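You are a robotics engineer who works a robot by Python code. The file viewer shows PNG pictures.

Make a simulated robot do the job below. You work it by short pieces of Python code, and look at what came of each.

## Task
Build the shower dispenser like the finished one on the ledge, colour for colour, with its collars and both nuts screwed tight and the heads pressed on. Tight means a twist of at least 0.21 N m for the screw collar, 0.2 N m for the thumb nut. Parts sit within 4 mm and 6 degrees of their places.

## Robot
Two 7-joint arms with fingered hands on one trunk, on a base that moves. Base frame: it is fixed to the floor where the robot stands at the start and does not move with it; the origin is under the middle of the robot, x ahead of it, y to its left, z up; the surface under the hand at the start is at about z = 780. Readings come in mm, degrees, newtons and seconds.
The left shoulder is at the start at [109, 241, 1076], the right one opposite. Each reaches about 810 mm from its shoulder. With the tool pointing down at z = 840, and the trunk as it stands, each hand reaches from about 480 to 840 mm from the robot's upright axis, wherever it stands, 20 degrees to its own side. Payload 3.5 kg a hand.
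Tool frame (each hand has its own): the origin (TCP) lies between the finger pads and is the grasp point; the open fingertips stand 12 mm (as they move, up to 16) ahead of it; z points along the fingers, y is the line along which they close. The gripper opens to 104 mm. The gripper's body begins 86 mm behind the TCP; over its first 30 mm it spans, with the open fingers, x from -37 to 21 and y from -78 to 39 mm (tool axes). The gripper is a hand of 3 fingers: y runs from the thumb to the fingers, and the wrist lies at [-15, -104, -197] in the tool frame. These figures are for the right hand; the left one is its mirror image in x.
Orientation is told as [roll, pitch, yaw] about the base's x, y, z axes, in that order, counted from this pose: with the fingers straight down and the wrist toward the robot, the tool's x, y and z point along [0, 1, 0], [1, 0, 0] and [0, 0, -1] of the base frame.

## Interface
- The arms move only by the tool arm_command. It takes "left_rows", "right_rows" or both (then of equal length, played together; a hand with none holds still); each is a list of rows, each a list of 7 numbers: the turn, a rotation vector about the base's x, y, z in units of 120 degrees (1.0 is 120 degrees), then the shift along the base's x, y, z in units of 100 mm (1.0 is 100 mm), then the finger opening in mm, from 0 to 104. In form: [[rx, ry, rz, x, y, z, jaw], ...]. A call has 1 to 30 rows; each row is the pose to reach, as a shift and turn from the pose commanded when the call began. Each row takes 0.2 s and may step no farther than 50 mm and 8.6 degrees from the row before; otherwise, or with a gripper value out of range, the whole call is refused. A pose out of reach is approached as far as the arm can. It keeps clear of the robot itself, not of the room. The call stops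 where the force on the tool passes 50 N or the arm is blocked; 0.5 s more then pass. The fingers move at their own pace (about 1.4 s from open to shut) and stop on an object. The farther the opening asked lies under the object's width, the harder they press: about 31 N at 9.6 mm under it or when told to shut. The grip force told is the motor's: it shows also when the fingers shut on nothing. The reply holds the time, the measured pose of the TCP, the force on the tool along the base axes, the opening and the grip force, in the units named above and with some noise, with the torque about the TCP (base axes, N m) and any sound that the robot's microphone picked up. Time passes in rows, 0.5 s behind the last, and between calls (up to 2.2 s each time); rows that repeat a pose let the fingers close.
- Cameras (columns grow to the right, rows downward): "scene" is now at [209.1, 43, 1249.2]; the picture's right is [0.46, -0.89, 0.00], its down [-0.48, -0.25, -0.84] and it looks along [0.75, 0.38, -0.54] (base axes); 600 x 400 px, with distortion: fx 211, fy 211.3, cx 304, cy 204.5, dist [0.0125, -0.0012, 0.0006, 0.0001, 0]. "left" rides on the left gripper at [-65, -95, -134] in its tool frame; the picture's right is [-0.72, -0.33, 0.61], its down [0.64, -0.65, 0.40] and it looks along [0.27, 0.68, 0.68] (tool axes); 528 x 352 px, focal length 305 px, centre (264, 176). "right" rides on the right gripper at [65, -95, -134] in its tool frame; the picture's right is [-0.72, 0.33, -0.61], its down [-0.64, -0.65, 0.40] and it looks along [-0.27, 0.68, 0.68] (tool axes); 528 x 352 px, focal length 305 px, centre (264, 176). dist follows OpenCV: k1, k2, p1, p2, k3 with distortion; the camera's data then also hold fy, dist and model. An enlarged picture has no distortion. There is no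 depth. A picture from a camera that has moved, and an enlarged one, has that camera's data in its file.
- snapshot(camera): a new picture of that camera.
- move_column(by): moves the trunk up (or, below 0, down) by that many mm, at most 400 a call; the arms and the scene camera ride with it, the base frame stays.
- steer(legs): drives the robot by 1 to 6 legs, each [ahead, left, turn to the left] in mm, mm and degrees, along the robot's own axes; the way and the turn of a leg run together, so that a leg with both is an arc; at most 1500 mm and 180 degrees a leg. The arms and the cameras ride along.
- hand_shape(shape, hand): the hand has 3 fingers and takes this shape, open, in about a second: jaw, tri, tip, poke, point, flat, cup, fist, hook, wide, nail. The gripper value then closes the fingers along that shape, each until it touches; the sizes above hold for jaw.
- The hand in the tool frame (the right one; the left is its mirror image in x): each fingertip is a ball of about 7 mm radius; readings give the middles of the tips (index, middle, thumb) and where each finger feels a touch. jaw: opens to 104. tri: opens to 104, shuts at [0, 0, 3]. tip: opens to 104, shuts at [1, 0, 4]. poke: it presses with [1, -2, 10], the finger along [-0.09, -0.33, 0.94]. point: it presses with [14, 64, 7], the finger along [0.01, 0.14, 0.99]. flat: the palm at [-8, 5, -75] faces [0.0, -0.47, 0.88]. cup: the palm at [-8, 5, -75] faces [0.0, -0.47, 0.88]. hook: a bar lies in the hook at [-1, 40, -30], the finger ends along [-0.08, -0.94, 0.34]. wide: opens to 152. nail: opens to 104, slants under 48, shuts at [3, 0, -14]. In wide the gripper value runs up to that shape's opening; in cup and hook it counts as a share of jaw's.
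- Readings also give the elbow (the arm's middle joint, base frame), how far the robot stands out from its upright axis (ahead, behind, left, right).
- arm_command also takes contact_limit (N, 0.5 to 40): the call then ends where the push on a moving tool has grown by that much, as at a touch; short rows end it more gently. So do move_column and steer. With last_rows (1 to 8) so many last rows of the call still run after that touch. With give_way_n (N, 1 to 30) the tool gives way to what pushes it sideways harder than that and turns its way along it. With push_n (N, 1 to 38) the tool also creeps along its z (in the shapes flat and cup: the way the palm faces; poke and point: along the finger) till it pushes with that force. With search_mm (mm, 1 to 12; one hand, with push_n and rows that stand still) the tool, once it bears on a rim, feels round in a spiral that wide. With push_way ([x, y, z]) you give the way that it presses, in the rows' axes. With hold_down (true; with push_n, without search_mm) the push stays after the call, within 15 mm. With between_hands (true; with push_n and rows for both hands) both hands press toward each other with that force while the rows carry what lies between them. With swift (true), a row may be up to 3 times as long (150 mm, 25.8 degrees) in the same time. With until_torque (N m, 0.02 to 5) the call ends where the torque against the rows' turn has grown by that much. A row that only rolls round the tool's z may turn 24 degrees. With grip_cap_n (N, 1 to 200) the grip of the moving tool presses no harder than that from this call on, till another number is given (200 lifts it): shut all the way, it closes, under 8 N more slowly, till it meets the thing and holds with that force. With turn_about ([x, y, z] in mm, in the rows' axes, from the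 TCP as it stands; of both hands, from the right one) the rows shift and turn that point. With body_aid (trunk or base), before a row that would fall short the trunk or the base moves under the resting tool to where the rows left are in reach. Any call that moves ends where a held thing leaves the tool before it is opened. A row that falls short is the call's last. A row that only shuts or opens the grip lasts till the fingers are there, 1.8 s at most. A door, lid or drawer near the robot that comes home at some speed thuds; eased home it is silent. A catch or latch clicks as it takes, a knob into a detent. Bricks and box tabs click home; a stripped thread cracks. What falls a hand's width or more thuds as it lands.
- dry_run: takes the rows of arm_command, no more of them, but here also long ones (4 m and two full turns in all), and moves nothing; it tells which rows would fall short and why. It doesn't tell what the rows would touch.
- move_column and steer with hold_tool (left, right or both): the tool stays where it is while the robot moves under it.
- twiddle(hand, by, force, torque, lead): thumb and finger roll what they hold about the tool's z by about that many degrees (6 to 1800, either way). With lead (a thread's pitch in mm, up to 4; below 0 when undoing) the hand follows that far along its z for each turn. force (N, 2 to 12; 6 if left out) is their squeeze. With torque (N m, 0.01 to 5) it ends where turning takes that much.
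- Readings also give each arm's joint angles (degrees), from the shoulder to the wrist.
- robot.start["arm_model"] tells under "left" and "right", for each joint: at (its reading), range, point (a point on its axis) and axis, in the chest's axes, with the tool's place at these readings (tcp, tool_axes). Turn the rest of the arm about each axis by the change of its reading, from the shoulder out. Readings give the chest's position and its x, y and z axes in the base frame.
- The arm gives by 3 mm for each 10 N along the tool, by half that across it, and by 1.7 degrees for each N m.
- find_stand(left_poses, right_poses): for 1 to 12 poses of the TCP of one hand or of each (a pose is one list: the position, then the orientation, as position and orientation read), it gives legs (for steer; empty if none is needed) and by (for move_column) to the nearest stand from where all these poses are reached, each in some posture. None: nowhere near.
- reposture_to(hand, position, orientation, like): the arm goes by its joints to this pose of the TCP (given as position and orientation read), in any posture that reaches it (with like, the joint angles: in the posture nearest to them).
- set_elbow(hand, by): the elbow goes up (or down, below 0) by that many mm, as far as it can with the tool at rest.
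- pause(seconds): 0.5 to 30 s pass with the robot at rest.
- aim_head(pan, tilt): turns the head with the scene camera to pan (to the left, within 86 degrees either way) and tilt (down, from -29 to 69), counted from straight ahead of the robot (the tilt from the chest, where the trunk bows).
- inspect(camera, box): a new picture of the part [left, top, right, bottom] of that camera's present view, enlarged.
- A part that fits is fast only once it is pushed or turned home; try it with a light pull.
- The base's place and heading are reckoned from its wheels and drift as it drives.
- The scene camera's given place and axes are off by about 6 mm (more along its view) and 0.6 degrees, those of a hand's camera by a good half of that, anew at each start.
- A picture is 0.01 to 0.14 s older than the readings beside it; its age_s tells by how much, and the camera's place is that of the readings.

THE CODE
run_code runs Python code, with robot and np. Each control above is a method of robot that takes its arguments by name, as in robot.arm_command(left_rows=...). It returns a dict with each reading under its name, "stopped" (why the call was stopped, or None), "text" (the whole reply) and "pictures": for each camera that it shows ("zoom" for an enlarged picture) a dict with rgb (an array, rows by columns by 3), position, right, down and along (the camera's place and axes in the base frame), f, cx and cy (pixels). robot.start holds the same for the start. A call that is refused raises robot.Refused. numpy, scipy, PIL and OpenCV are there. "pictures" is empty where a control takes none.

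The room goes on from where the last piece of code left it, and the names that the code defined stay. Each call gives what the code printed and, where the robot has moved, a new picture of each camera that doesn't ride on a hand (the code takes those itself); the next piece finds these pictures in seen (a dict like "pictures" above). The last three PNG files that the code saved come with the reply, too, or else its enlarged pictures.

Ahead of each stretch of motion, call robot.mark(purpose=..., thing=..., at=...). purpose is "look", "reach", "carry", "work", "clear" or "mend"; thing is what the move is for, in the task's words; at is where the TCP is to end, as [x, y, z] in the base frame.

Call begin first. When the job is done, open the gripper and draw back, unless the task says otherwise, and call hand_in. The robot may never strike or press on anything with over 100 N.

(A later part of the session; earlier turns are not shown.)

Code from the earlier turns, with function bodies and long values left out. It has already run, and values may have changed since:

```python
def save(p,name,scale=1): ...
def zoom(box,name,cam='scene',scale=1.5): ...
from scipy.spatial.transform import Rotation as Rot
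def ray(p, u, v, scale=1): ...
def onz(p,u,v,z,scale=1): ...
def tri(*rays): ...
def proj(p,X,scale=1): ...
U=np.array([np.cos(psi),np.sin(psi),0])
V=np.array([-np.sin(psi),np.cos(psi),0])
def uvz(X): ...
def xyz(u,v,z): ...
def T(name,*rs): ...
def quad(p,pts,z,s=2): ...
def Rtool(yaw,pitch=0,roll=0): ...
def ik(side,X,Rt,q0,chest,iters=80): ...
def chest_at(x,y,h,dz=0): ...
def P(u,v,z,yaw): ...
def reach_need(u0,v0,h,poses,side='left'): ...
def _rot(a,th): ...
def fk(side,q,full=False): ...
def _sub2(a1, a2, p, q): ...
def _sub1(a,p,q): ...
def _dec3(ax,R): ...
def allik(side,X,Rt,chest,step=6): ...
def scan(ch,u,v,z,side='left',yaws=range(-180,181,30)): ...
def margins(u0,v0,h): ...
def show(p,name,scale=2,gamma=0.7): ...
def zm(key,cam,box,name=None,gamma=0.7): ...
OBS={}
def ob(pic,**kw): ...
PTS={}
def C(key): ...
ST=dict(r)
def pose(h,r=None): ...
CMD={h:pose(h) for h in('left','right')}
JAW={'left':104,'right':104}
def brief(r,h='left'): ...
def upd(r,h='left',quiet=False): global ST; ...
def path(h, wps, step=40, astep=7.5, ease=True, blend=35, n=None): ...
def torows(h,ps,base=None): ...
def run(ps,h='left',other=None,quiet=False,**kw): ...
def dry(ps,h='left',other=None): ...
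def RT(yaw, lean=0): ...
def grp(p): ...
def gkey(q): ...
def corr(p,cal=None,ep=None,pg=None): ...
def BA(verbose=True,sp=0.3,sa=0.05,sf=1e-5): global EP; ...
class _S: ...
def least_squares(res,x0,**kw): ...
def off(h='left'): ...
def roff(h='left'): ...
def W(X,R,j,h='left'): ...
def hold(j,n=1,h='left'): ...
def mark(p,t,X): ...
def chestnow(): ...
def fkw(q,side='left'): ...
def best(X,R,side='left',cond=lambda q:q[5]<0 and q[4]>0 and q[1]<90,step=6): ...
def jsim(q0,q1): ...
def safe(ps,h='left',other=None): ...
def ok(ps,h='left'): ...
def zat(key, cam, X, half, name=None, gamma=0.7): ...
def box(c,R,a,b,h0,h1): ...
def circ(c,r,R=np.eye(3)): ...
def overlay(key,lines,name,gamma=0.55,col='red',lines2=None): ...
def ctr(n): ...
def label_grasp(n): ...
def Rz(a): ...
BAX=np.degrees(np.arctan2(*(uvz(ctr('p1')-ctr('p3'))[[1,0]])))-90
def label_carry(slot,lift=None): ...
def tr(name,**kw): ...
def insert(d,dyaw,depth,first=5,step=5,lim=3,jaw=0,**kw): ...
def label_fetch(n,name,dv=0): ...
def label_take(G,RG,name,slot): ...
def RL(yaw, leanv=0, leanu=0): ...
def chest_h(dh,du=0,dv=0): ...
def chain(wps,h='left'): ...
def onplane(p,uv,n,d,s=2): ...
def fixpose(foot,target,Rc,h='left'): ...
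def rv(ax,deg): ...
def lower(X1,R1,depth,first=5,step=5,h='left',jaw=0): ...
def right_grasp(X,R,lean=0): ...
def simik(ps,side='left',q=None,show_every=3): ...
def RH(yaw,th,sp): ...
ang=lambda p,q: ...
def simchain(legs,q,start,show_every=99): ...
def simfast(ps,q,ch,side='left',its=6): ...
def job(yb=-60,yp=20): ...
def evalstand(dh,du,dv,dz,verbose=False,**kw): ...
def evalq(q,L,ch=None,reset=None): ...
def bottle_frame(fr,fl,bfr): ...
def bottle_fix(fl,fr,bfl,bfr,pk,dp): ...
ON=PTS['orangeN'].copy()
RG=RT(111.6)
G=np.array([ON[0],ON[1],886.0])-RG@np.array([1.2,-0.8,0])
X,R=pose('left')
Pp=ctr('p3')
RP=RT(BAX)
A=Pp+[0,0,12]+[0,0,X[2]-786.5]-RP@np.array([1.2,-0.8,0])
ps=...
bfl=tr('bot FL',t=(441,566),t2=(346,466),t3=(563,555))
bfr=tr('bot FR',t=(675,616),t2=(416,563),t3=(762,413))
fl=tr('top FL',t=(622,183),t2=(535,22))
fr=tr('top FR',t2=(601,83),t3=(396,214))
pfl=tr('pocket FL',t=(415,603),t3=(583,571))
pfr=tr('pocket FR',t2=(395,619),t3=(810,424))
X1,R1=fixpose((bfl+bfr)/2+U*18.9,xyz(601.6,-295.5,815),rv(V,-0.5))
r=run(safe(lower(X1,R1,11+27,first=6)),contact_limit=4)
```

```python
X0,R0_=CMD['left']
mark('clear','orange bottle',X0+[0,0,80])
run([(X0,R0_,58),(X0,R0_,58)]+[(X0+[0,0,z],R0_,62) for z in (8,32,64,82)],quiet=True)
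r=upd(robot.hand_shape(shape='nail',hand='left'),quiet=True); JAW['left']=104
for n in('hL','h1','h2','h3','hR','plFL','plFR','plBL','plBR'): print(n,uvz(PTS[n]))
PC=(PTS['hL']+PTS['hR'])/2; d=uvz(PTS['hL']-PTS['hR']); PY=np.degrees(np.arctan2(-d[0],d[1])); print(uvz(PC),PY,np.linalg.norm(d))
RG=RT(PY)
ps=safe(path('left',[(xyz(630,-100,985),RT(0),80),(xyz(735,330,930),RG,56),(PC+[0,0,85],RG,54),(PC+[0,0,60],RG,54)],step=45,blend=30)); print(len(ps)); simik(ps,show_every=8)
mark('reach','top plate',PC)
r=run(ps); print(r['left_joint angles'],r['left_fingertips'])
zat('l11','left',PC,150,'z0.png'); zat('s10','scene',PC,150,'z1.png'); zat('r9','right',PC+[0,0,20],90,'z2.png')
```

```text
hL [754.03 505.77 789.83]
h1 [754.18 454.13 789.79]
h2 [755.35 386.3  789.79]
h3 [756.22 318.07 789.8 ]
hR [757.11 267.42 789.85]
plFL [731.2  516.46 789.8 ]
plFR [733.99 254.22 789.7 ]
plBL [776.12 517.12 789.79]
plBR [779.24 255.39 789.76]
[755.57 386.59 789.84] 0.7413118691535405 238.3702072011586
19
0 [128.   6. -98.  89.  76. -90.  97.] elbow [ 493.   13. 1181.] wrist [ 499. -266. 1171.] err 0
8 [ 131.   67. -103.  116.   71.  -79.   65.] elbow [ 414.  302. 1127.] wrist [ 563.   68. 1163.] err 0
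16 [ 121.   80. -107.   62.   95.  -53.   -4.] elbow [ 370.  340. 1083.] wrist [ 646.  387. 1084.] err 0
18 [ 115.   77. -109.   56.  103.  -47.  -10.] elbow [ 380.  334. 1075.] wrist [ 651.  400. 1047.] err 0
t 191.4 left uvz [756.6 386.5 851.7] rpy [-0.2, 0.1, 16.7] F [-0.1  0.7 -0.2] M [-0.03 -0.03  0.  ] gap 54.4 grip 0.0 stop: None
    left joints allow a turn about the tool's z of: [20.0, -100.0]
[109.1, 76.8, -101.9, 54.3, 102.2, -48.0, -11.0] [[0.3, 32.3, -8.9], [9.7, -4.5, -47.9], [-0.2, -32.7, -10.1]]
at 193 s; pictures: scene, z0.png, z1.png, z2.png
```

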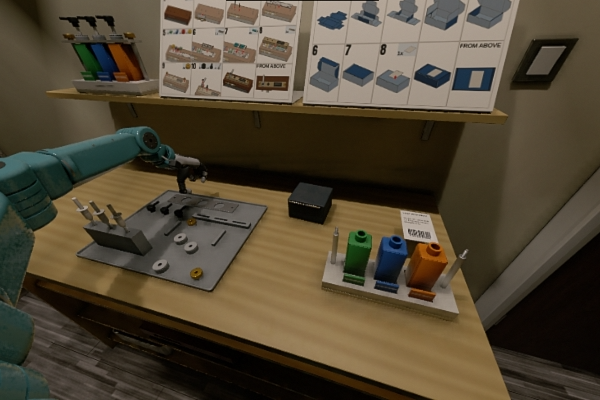

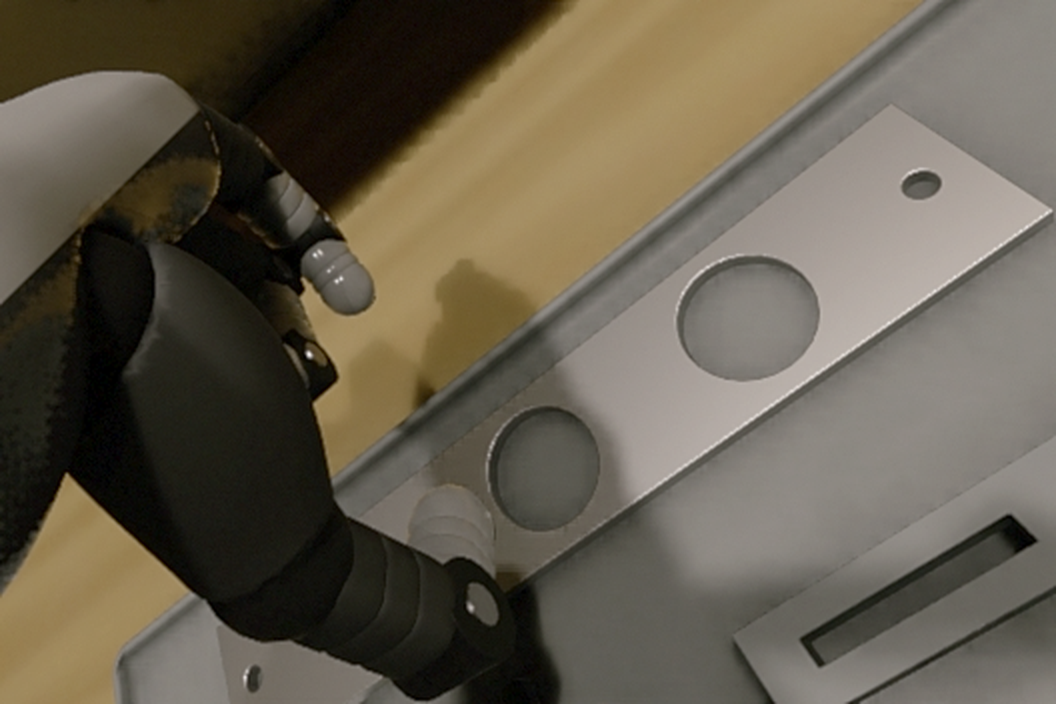

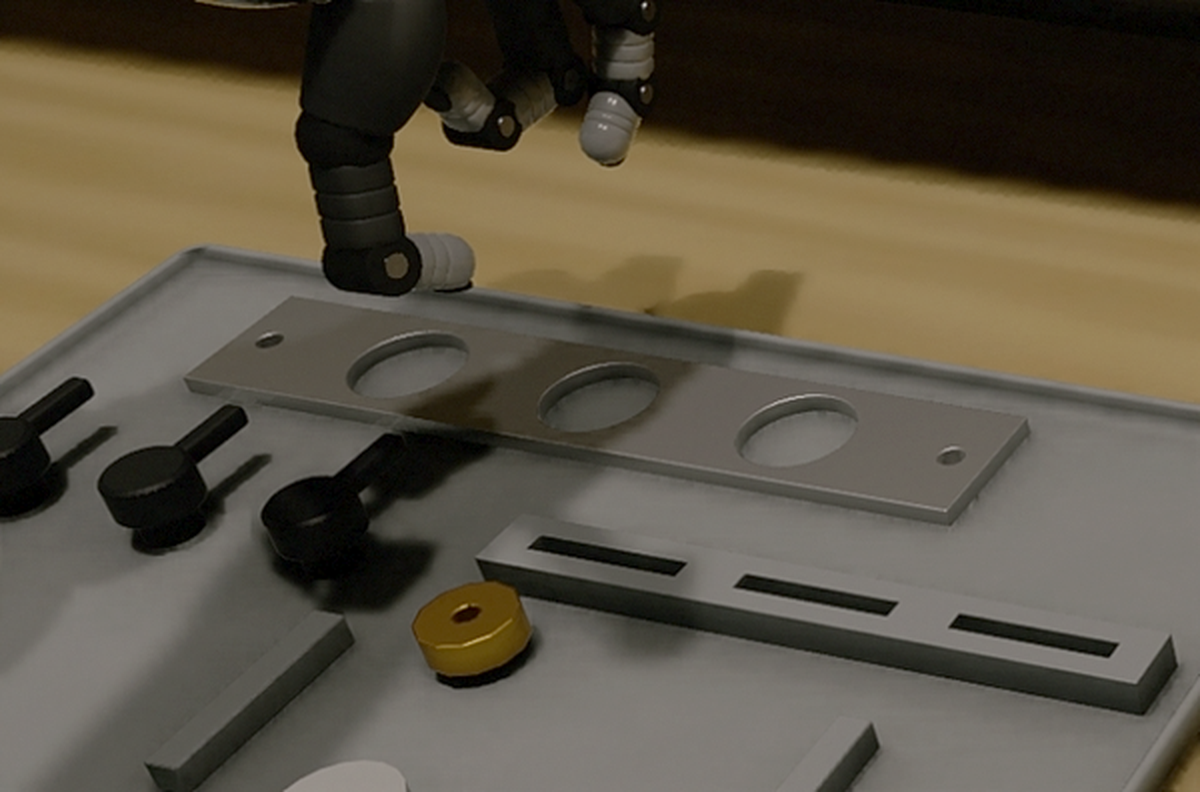

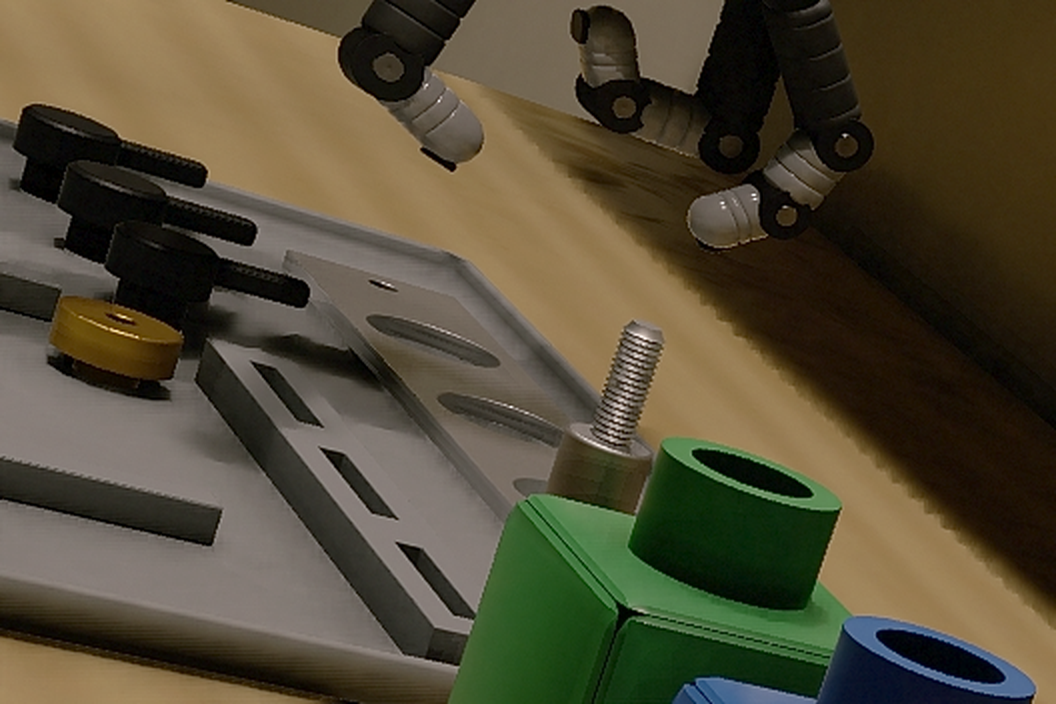

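```python
ob('l11',hR=(921,184),h3=(747,317),h2=(543,468),hL=(253,678),plBR=(891,104),plFR=(1051,208))
ob('s10',hL=(269,340),h1=(407,364),h2=(599,397),h3=(796,430),hR=(950,456),plFL=(185,378),plBL=(291,297),plFR=(949,510),plBR=(1029,418),n1=(465,613),head2=(146,475),head3=(308,501))
ob('r9',hL=(383,284),h1=(433,340),plFL=(287,251),n1=(120,318),tipL=(644,326),head1=(69,120),head2=(117,178),head3=(166,241))
del OBS[('l9','head3')]
BA(False,sp=0.5,sa=0.08)
for n in('hL','h1','h2','h3','hR','plFL','plFR','plBL','plBR','head1','head2','head3'): print(n,uvz(PTS[n]))
zt=PTS['h2'][2]
for n,uv in dict(hR=(921,184),h3=(747,317),h2=(543,468),hL=(253,678),plBR=(891,104),plFR=(1051,208),back=(600,328),front=(700,458),holeA=(488,470),holeB=(600,466),sa=(902,184),sb=(941,184)).items(): print(n,uvz(onz(C('l11'),*uv,zt,2)))
print('thick',uvz(onplane(C('s10'),(950,525),U,uvz(PTS['plFR'])[0])))
tr('rim corner',s10=(200,247),r9=(450,253),l11=(122,655))
print('rim foot',uvz(onz(C('l11'),600,290,785,2)),'rim top',uvz(onz(C('l11'),600,270,791,2)),uvz(onz(C('l11'),600,257,790,2)))
```

```text
hL [753.25 504.7  790.1 ]
h1 [753.59 453.35 790.02]
h2 [754.26 385.25 790.07]
h3 [755.1  317.24 790.13]
hR [756.22 266.66 790.17]
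plFL [730.34 515.19 789.97]
plFR [733.75 253.99 789.84]
plBL [775.17 515.87 790.03]
plBR [778.62 254.84 789.94]
head1 [672.61 520.72 806.5 ]
head2 [673.36 467.01 805.98]
head3 [674.4  413.22 805.73]
hR [756.13 266.17 790.07]
h3 [754.62 316.97 790.07]
h2 [753.76 385.16 790.07]
hL [753.51 505.13 790.07]
plBR [778.63 255.02 790.07]
plFR [733.96 254.24 790.07]
back [778.2  349.41 790.07]
front [731.87 347.95 790.07]
holeA [763.2  400.34 790.07]
holeB [744.83 370.83 790.07]
sa [759.03 268.77 790.07]
sb [753.16 263.5  790.07]
thick [733.75 254.75 784.45]
rim corner [787.29 561.32 793.48] [0.4, 1.6, 1.3]
rim foot [791.67 343.42 785.  ] rim top [793.29 339.24 791.  ] [797.64 336.97 790.  ]
at 193 s; pictures: none, as the robot has not moved
```

```python
RG=RT(0.7); X1=xyz(752.0,383.4,851)
ps=path('left',[(X1+[0,0,-55],RG,53)],step=20)
r=run(ps,quiet=True); print(uvz(pose('left')[0]),r['left_fingertips'])
r=run([(X1+[0,0,-55-z],RG,53) for z in (2,5,8,11,14,17)],contact_limit=2.5); print(r['left_fingertips'])
zat('t3','left',PC,70,'z0.png'); zat('t2','right',PC+[0,0,10],70,'z2.png'); zat('t','scene',PC,70,'z1.png')
```

```text
[752.32 383.67 794.8 ] [[-0.1, 34.0, -10.0], [9.1, -4.3, -47.1], [-0.1, -34.5, -10.0]]
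t 197.6 left uvz [752.1 383.  788.7] rpy [-0.2, 0.0, 16.7] F [0.3 0.8 0.9] M [-0.01 -0.01 -0.03] gap 53.8 grip 0.1 stop: stopped in row 5 (left hand): the force on the tool changed by as much as was asked; the commanded pose now lies on the row's line, as far along as the tool got
    left_touch: [[-2.9, 39.4, -4.0], -, -]
    left joints allow a turn about the tool's z of: [20.0, 0.0]
    stopped in row 5 (left hand): the force on the tool changed by as much as was asked; the commanded pose now lies on the row's line, as far along as the tool got
[[-0.2, 32.8, -10.2], [9.1, -4.3, -47.1], [-0.1, -34.5, -10.0]]
at 199 s; pictures: scene, z0.png, z2.png, z1.png
```

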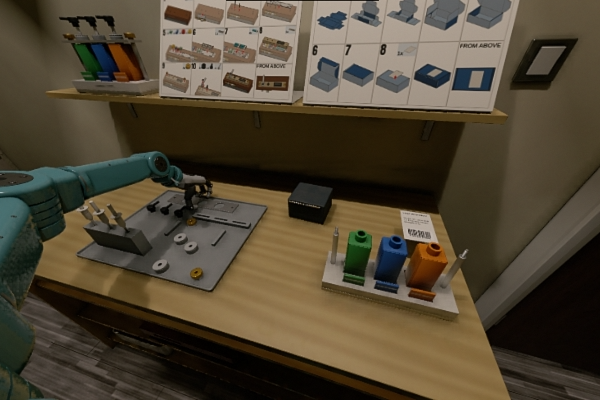

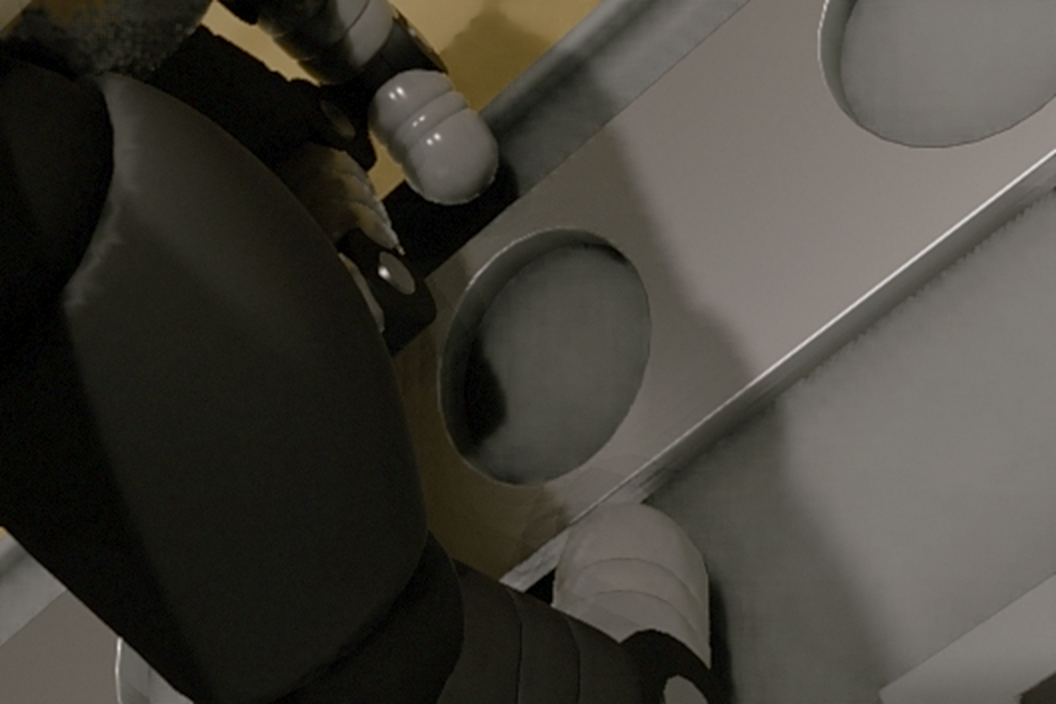

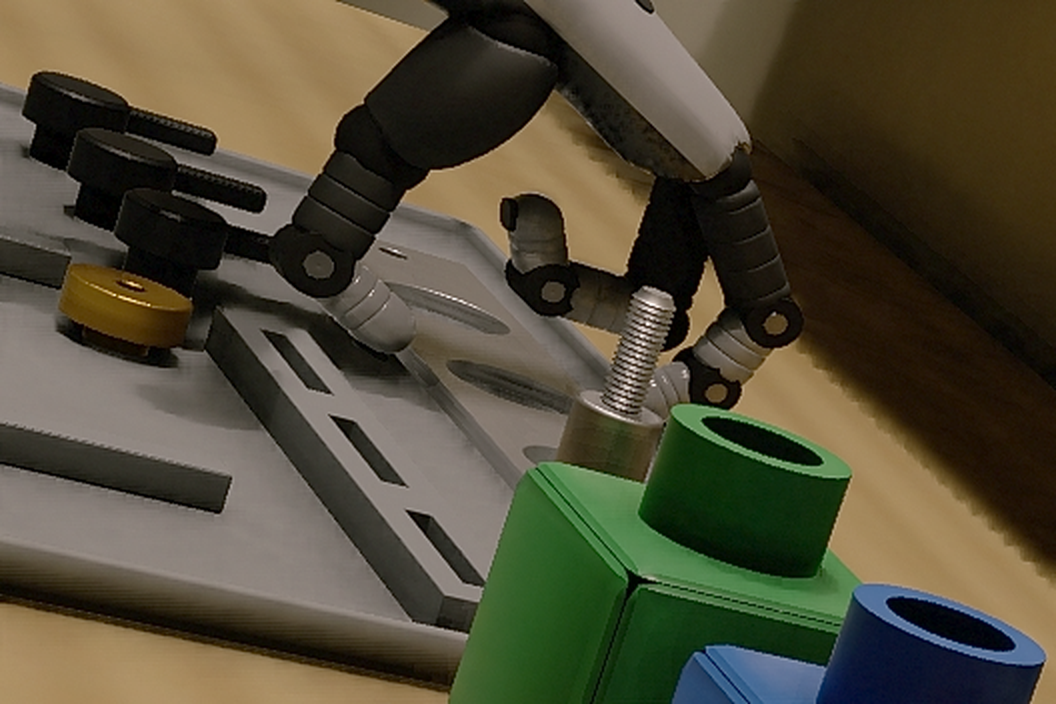

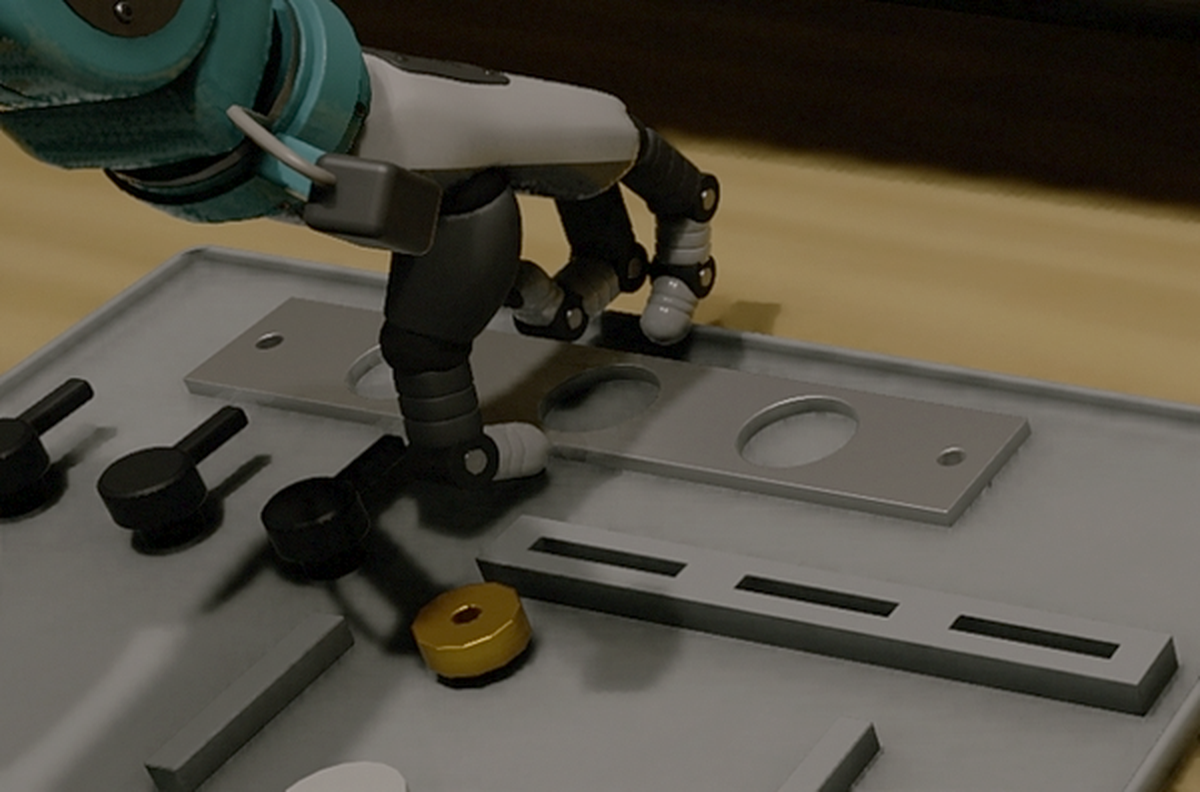

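```python
import inspect as _insp
print(CMD, JAW)
zat('a','left',xyz(754,385,788),70,'z1.png',1.0)
zat('b','scene',xyz(754,385,788),90,'z2.png',1.0)
```

```text
{'left': (array([614.4, 578.7, 788.7]), array([[-0.29,  0.96,  0.  ],
       [ 0.96,  0.29, -0.  ],
       [-0.  ,  0.  , -1.  ]])), 'right': (array([ 667.44, -397.66,  977.  ]), array([[-0.88,  0.48, -0.03],
       [ 0.35,  0.69,  0.63],
       [ 0.33,  0.54, -0.77]]))} {'left': 53, 'right': np.float64(104.0)}
at 201 s; pictures: z1.png, z2.png
```

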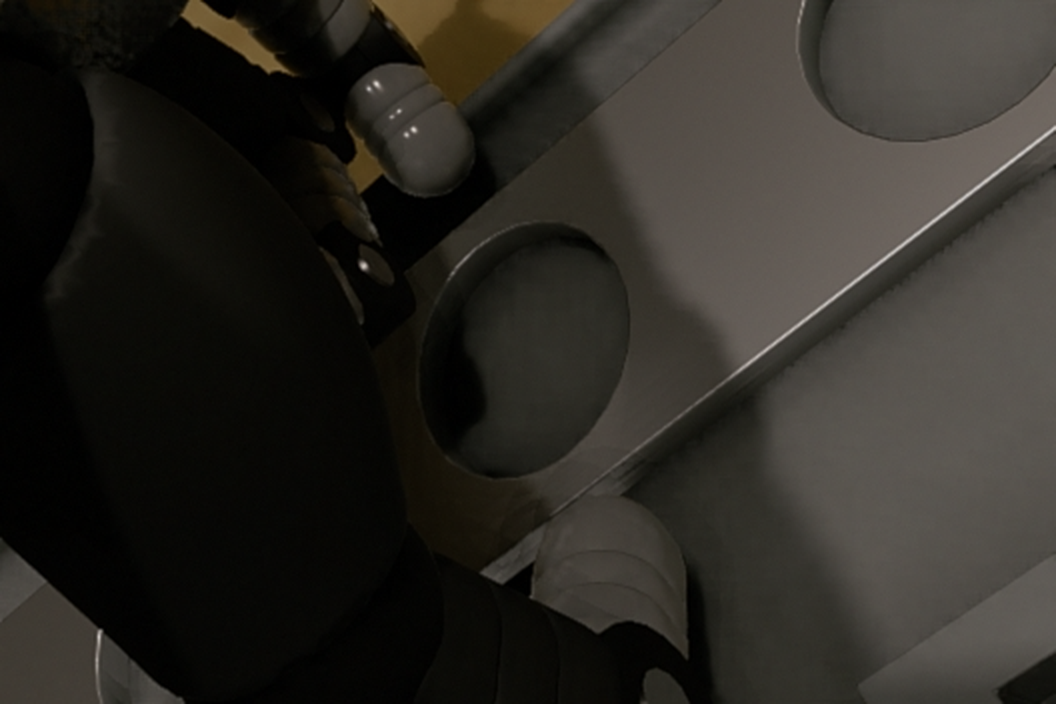

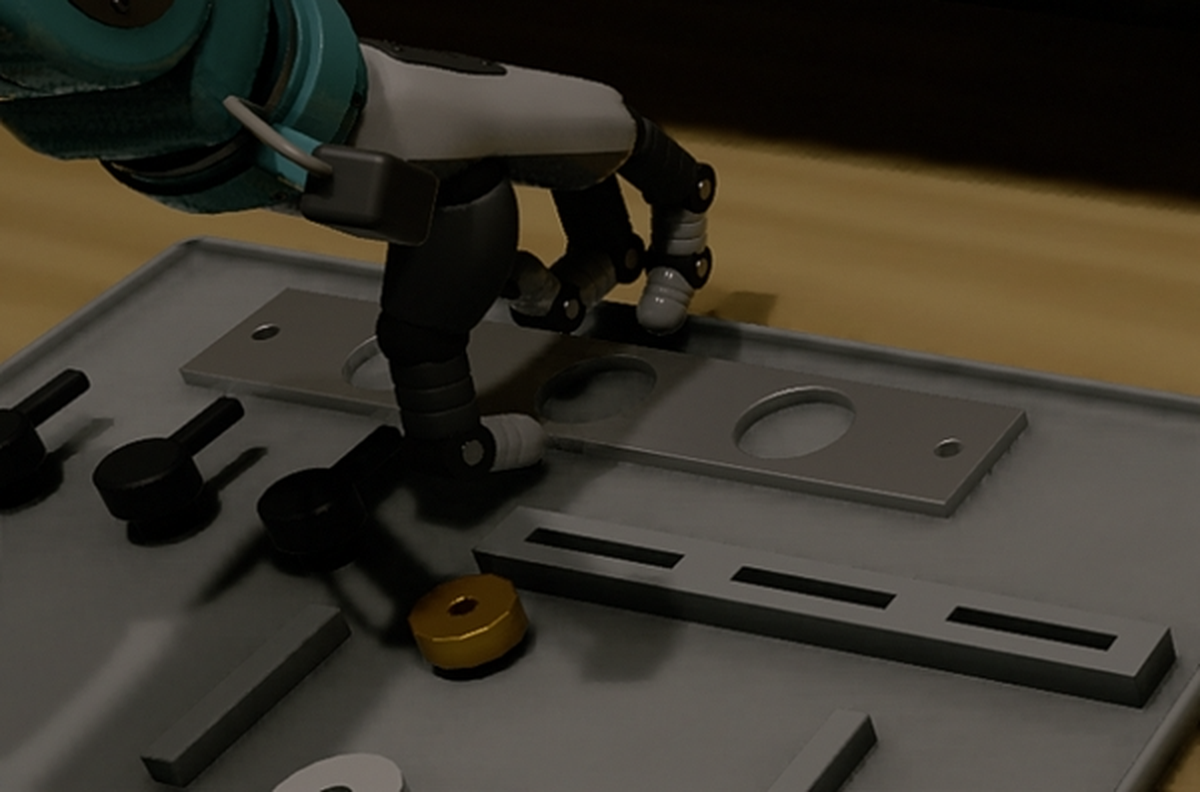

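```python
print(ST['text'])
zat('c','right',xyz(754,385,792),60,'z1.png',0.7)
zat('b','scene',xyz(754,385,792),55,'z2.png',0.6)
```

```text
time: 197.6
left_position: [614.4, 578.7, 788.7]
left_orientation: [-0.2, 0.0, 16.7]
left_force: [0.1, 0.9, 0.9]
left_moment: [-0.01, -0.01, -0.03]
left_finger_gap: 53.8
left_gripper_force: 0.1
left_shape: nail
left_fingertips: [[-0.2, 32.8, -10.2], [9.1, -4.3, -47.1], [-0.1, -34.5, -10.0]]
left_touch: [[-2.9, 39.4, -4.0], -, -]
left_joint angles: [98.3, 75.5, -101.6, 53.4, 108.1, -38.4, -13.4]
left_elbow: [280.4, 424.7, 1053.0]
right_position: [668.2, -397.1, 977.0]
right_orientation: [22.8, -32.9, 55.4]
right_force: [0.3, 0.2, -0.2]
right_moment: [0.0, -0.03, 0.0]
right_finger_gap: 95.3
right_gripper_force: 0.1
right_shape: jaw
right_fingertips: [[6.2, 58.0, 3.4], [-11.1, 59.5, 3.6], [-0.5, -58.9, 2.4]]
right_joint angles: [75.5, 61.0, -43.7, 71.8, 138.0, -75.5, -50.0]
right_elbow: [363.8, -592.7, 1008.9]
left joints allow a turn about the tool's z of: [20.0, 0.0]
trunk travel left (down, up): [-170.0, 584.0]
robot x, y, heading: [83.8, -108.1, 1.9]
stands out: [629.0, 240.0, 714.0, 575.0]
chest position: [175.4, -105.6, 1075.9]
chest axes: [[0.9666, 0.033, -0.2542], [-0.0341, 0.9994, 0.0001], [0.254, 0.0086, 0.9672]]
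head pan, tilt: [29.9, 36.9]
stopped in row 5 (left hand): the force on the tool changed by as much as was asked; the commanded pose now lies on the row's line, as far along as the tool got
at 204 s; pictures: z1.png, z2.png
```

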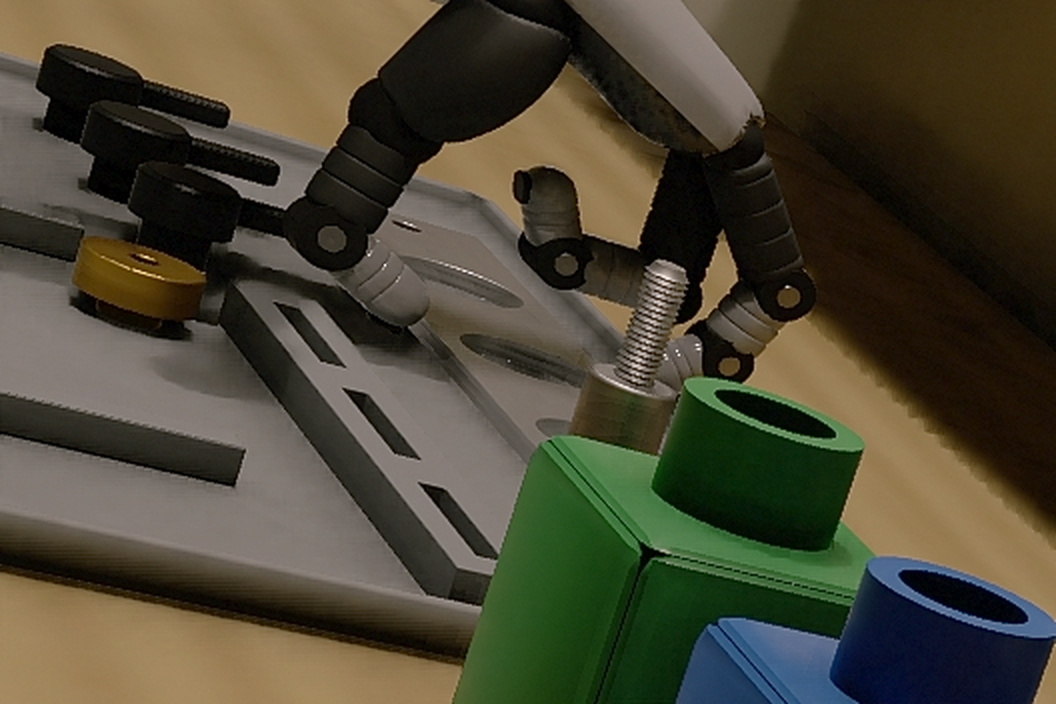

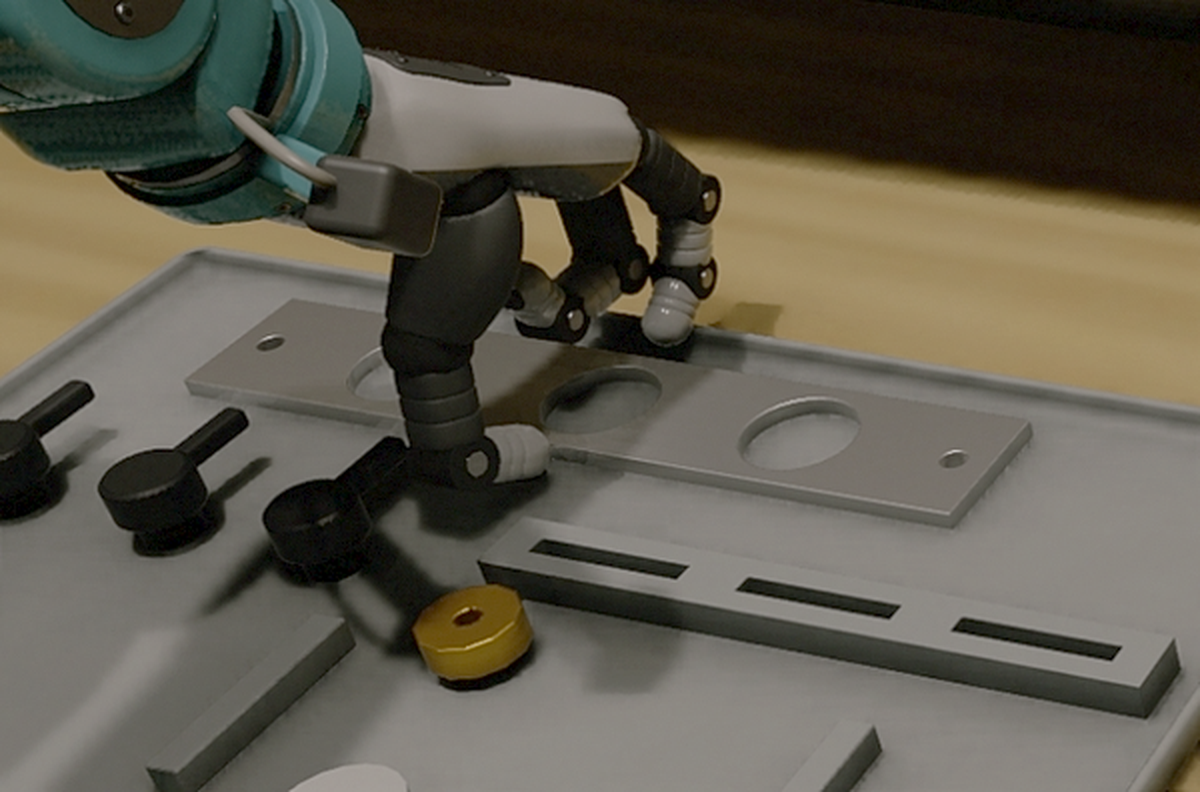

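```python
mark('reach','top plate',xyz(735,383.5,791))
ps=[(xyz(751,383,793),RG,56),(xyz(746,383.2,799),RG,70),(xyz(739,383.5,803),RG,84),(xyz(735,383.5,804),RG,84)]
r=run(safe(ps))
print(ST['left_fingertips'])
zat('c','right',xyz(745,385,800),70,'z1.png',0.7)
zat('b','scene',xyz(745,385,795),70,'z2.png',0.6)
zat('a','left',xyz(770,385,790),50,'z3.png',0.6)
```

```text
t 205.5 left uvz [736.4 382.3 802.7] rpy [0.3, 0.1, 17.3] F [-0.4  0.3  0.3] M [-0.01  0.01 -0.01] gap 86.4 grip 0.1 stop: None
    left joints allow a turn about the tool's z of: [30.0, -110.0]
[[-0.1, 48.5, 5.1], [9.1, -4.3, -47.1], [-0.8, -49.5, 2.6]]
at 207 s; pictures: scene, z1.png, z2.png, z3.png
```

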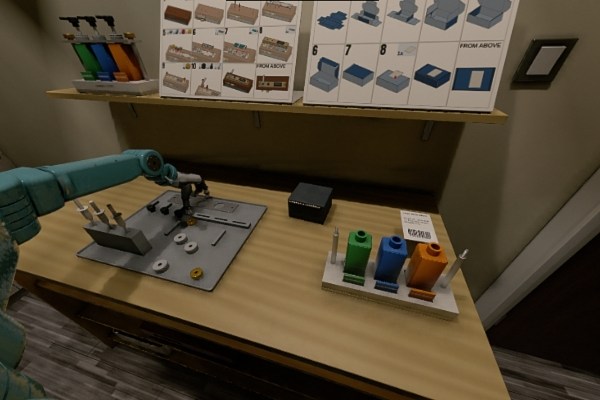

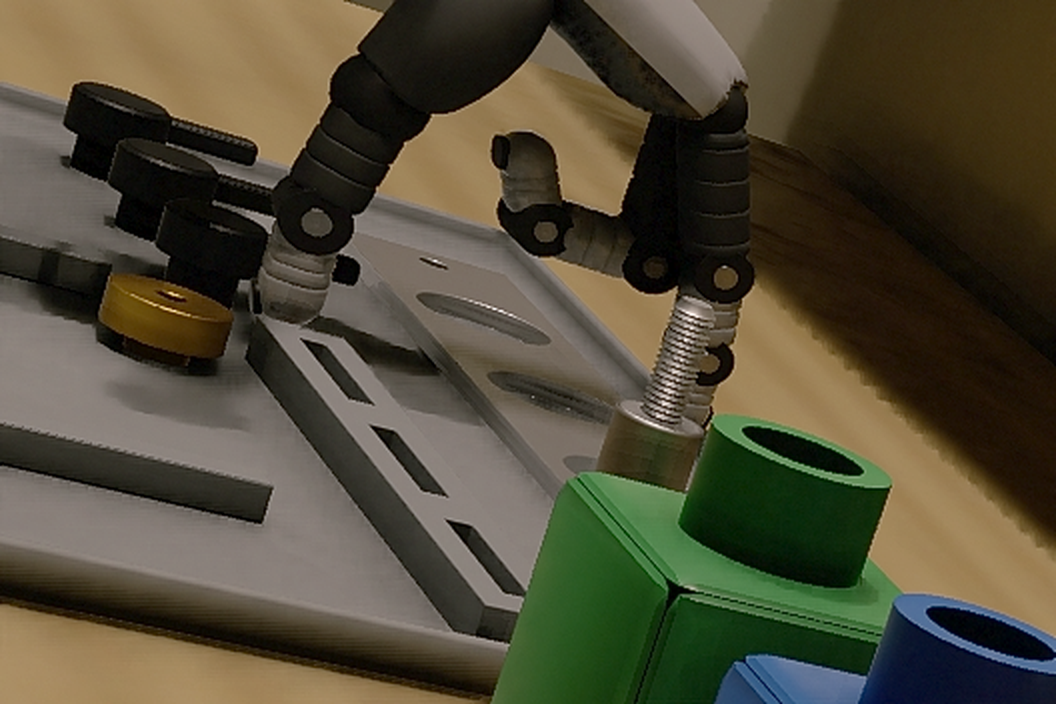

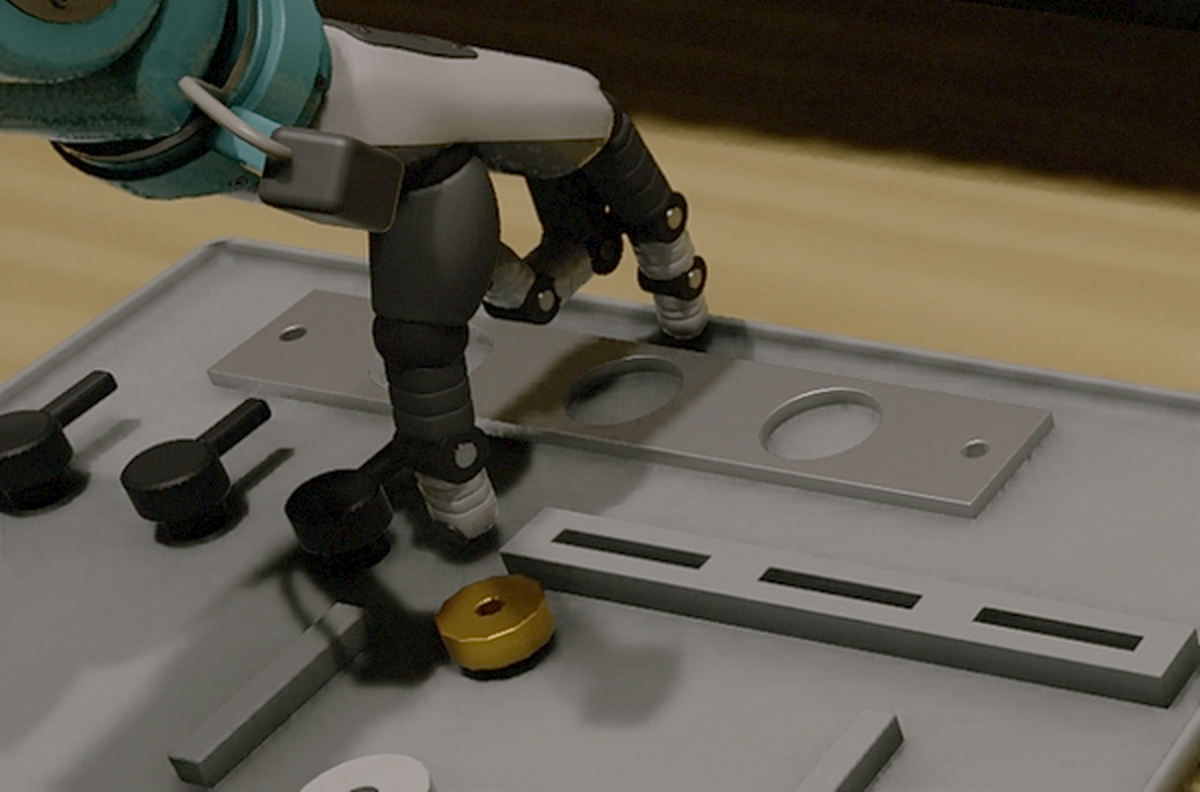

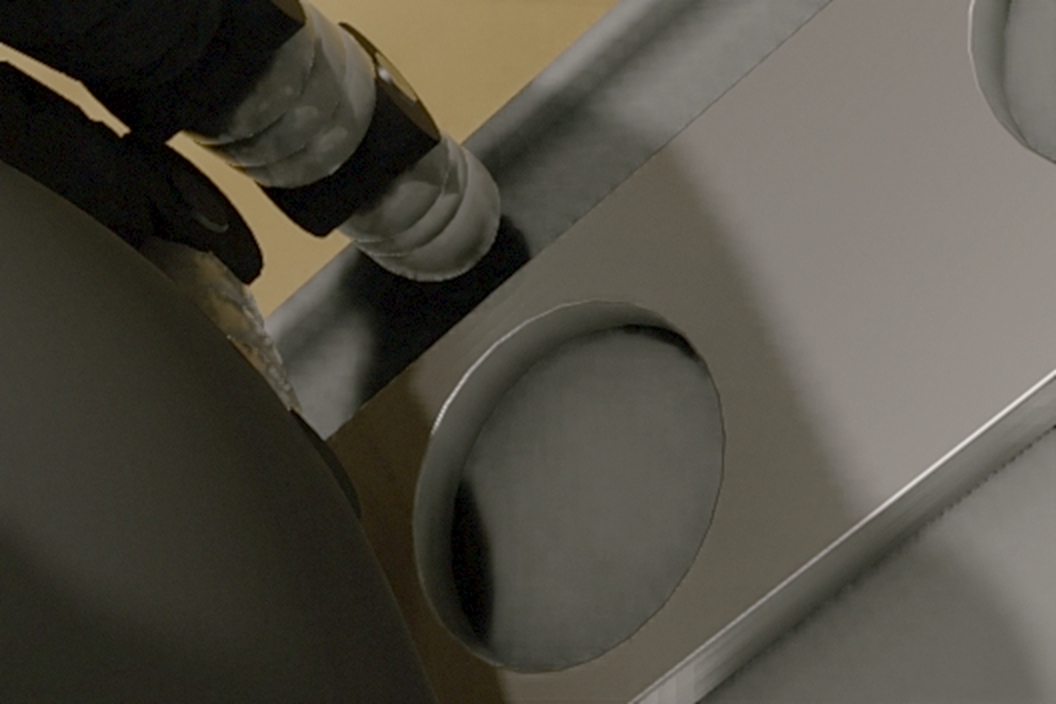

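```python
for px in [(340,604),(365,615),(552,508),(501,551)]:
    print(px, uvz(onz(C('b'),*px,793,2)).round(1) if True else None)
ps=[(xyz(734.8,383.7,802),RG,84),(xyz(734.3,383.9,799),RG,84),(xyz(733.8,384,797),RG,84),(xyz(733.5,384,796),RG,84)]
r=run(safe(ps),contact_limit=3)
print(ST['left_fingertips'])
zat('a','left',xyz(770,385,790),50,'z3.png',0.6)
```

```text
(340, 604) [648.6 393.4 793. ]
(365, 615) [646.7 383.6 793. ]
(552, 508) [698.3 365.2 793. ]
(501, 551) [678.7 366.4 793. ]
t 210.2 left uvz [733.2 384.1 794.6] rpy [0.3, 0.1, 17.3] F [-0.4  0.4  2.5] M [-0.01  0.02 -0.03] gap 87.6 grip 10.7 stop: None
    left_touch: [[-1.2, 48.7, 8.6], -, [-2.8, -54.0, 11.3]]
    left joints allow a turn about the tool's z of: [30.0, -110.0]
[[0.0, 49.9, 4.2], [9.1, -4.3, -47.1], [0.2, -49.0, 3.6]]
at 210 s; pictures: scene, z3.png
```

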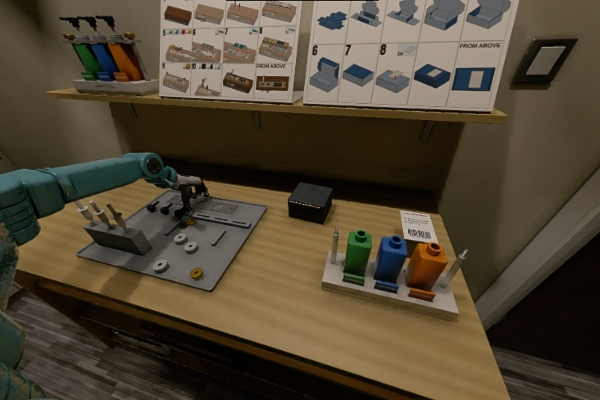

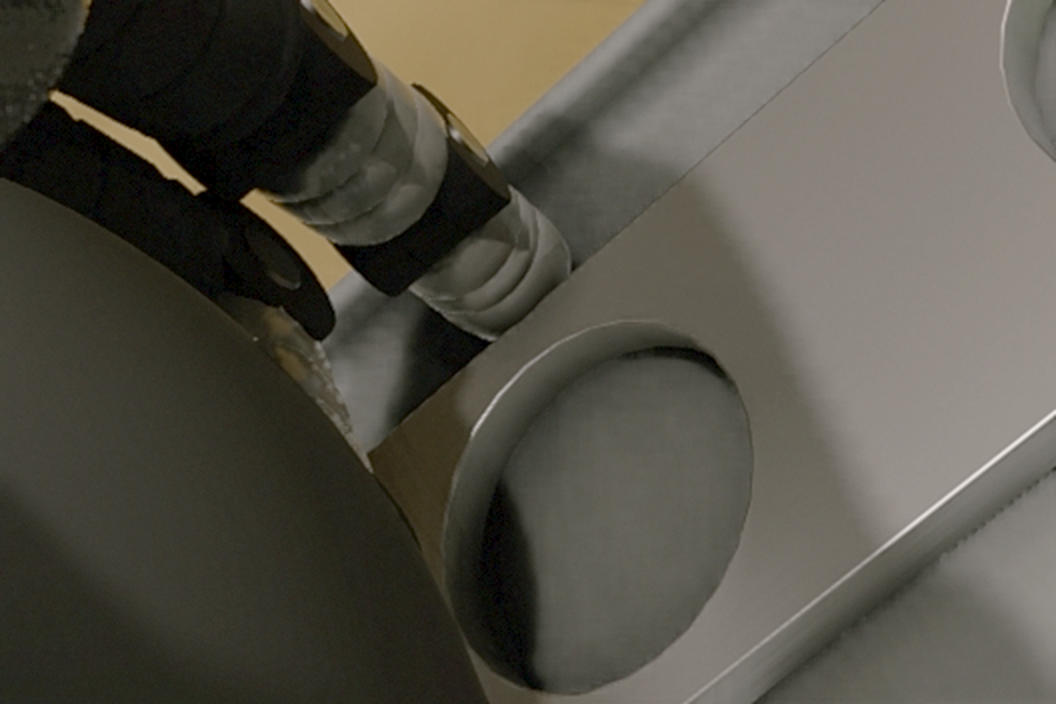

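```python
X0=uvz(CMD['left'][0]); print(X0)
mark('work','top plate',xyz(711.5,384.5,X0[2]+0.8))
ps=[(xyz(X0[0]-d,384+0.02*d,X0[2]+0.8),RG,j) for d,j in[(2,84),(6,82),(11,80),(16,78),(20,78),(22,78)]]
r=run(safe(ps))
print(ST['left_fingertips'])
zat('b','scene',xyz(730,385,790),110,'z2.png',0.6)
zat('a','left',xyz(735,385,790),70,'z3.png',0.6)
```

```text
[733.5 384.  796. ]
t 212.2 left uvz [711.6 384.8 797. ] rpy [0.2, 0.0, 17.2] F [0.5 0.6 0.6] M [ 0.01 -0.    0.04] gap 78.3 grip 0.0 stop: None
    left_touch: [[0.0, 40.7, 6.1], -, -]
    left joints allow a turn about the tool's z of: [40.0, -120.0]
[[-0.7, 46.3, 4.3], [9.1, -4.3, -47.1], [-0.6, -47.1, 3.1]]
at 213 s; pictures: scene, z2.png, z3.png
```

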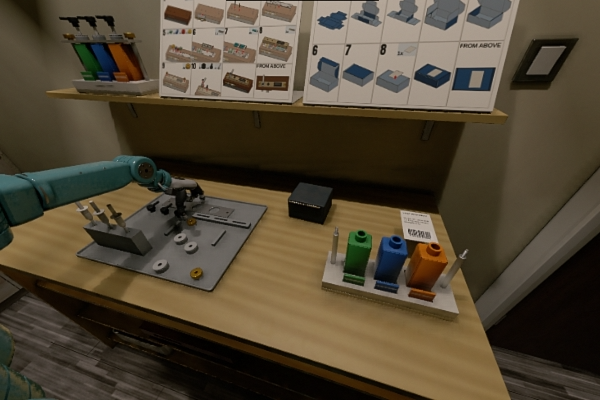

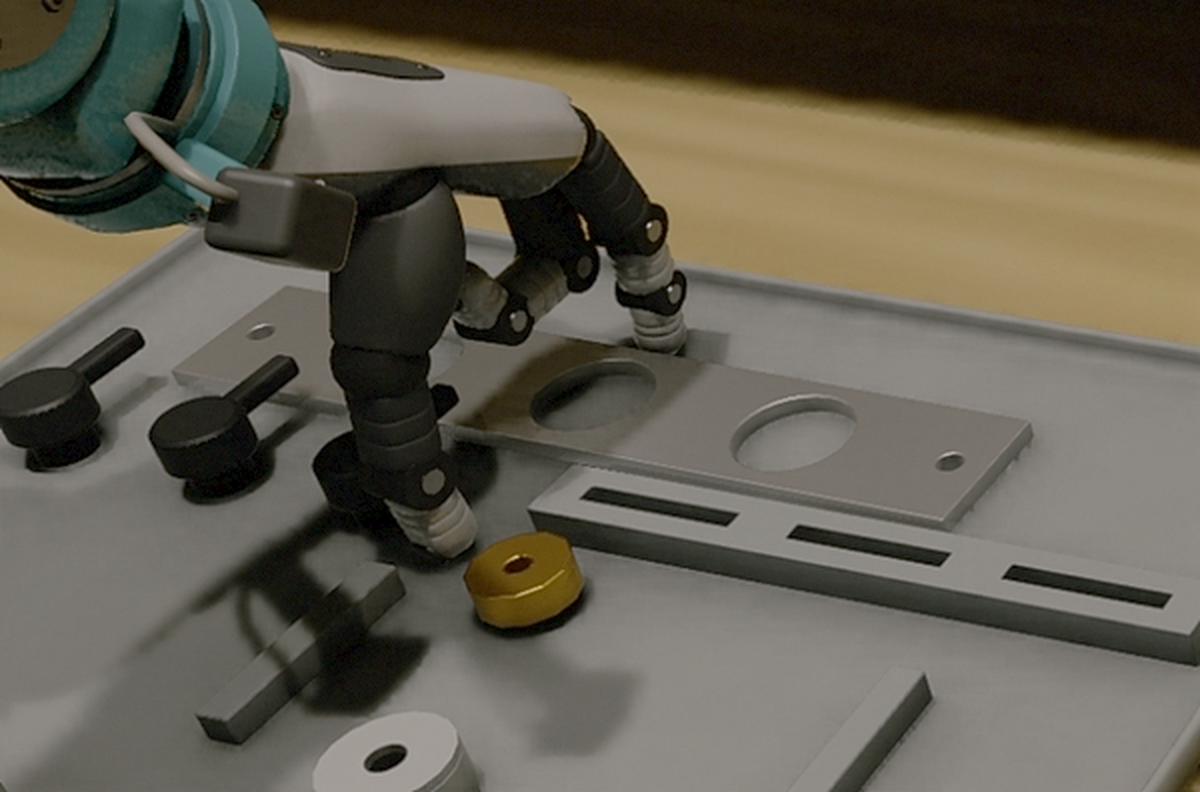

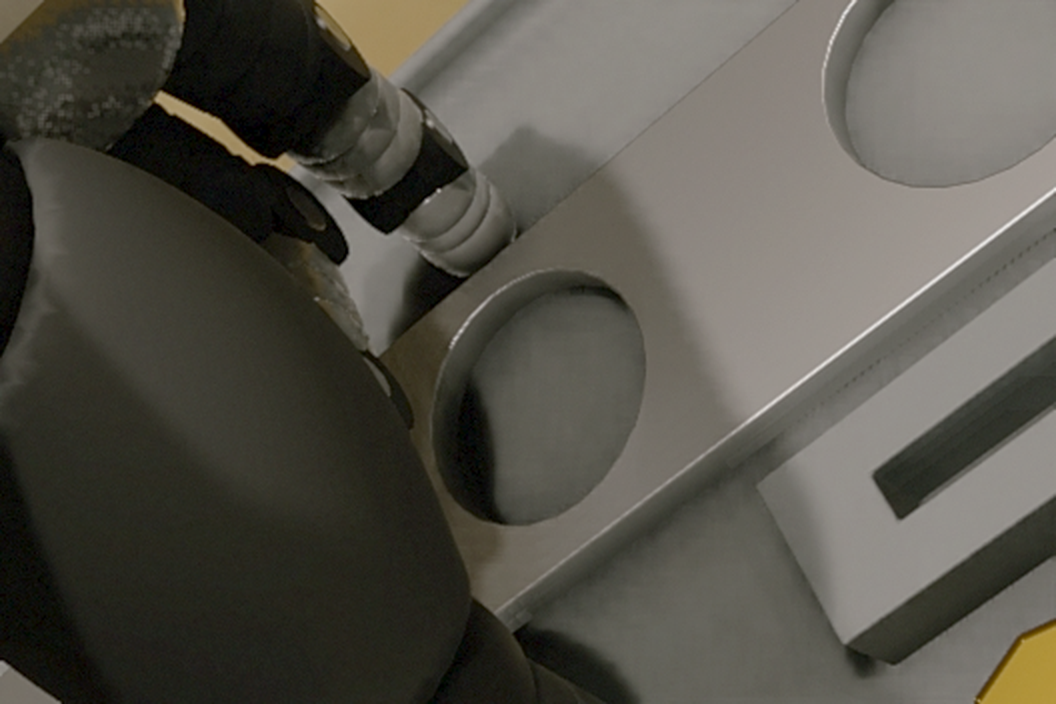

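```python
for n,px in [('hL',(261,331)),('h2',(593,396)),('h3',(794,433)),('hR',(950,461)),('cBR',(1030,421)),('cFR',(948,521)),('cFL',(172,371)),('cBL',(289,286))]:
    print(n, uvz(onz(C('b'),*px,790,2)).round(1))
for n,px in [('h2',(538,397)),('back1',(795,2)),('back2',(385,352)),('front1',(1054,190)),('front2',(500,612))]:
    print(n, uvz(onz(C('a'),*px,790,2)).round(1))
zat('c','right',xyz(720,420,797),45,'z1.png',0.6)
```

```text
hL [730.9 506.1 790. ]
h2 [729.4 386.1 790. ]
h3 [729.6 318.4 790. ]
hR [729.9 267.8 790. ]
cBR [752.1 255.6 790. ]
cFR [706.7 254.  790. ]
cFL [707.2 516.5 790. ]
cBL [752.8 515.8 790. ]
h2 [728.1 386.3 790. ]
back1 [751.9 329.9 790. ]
back2 [751.8 405.7 790. ]
front1 [706.1 320.5 790. ]
front2 [706.1 402.7 790. ]
at 215 s; pictures: z1.png
```

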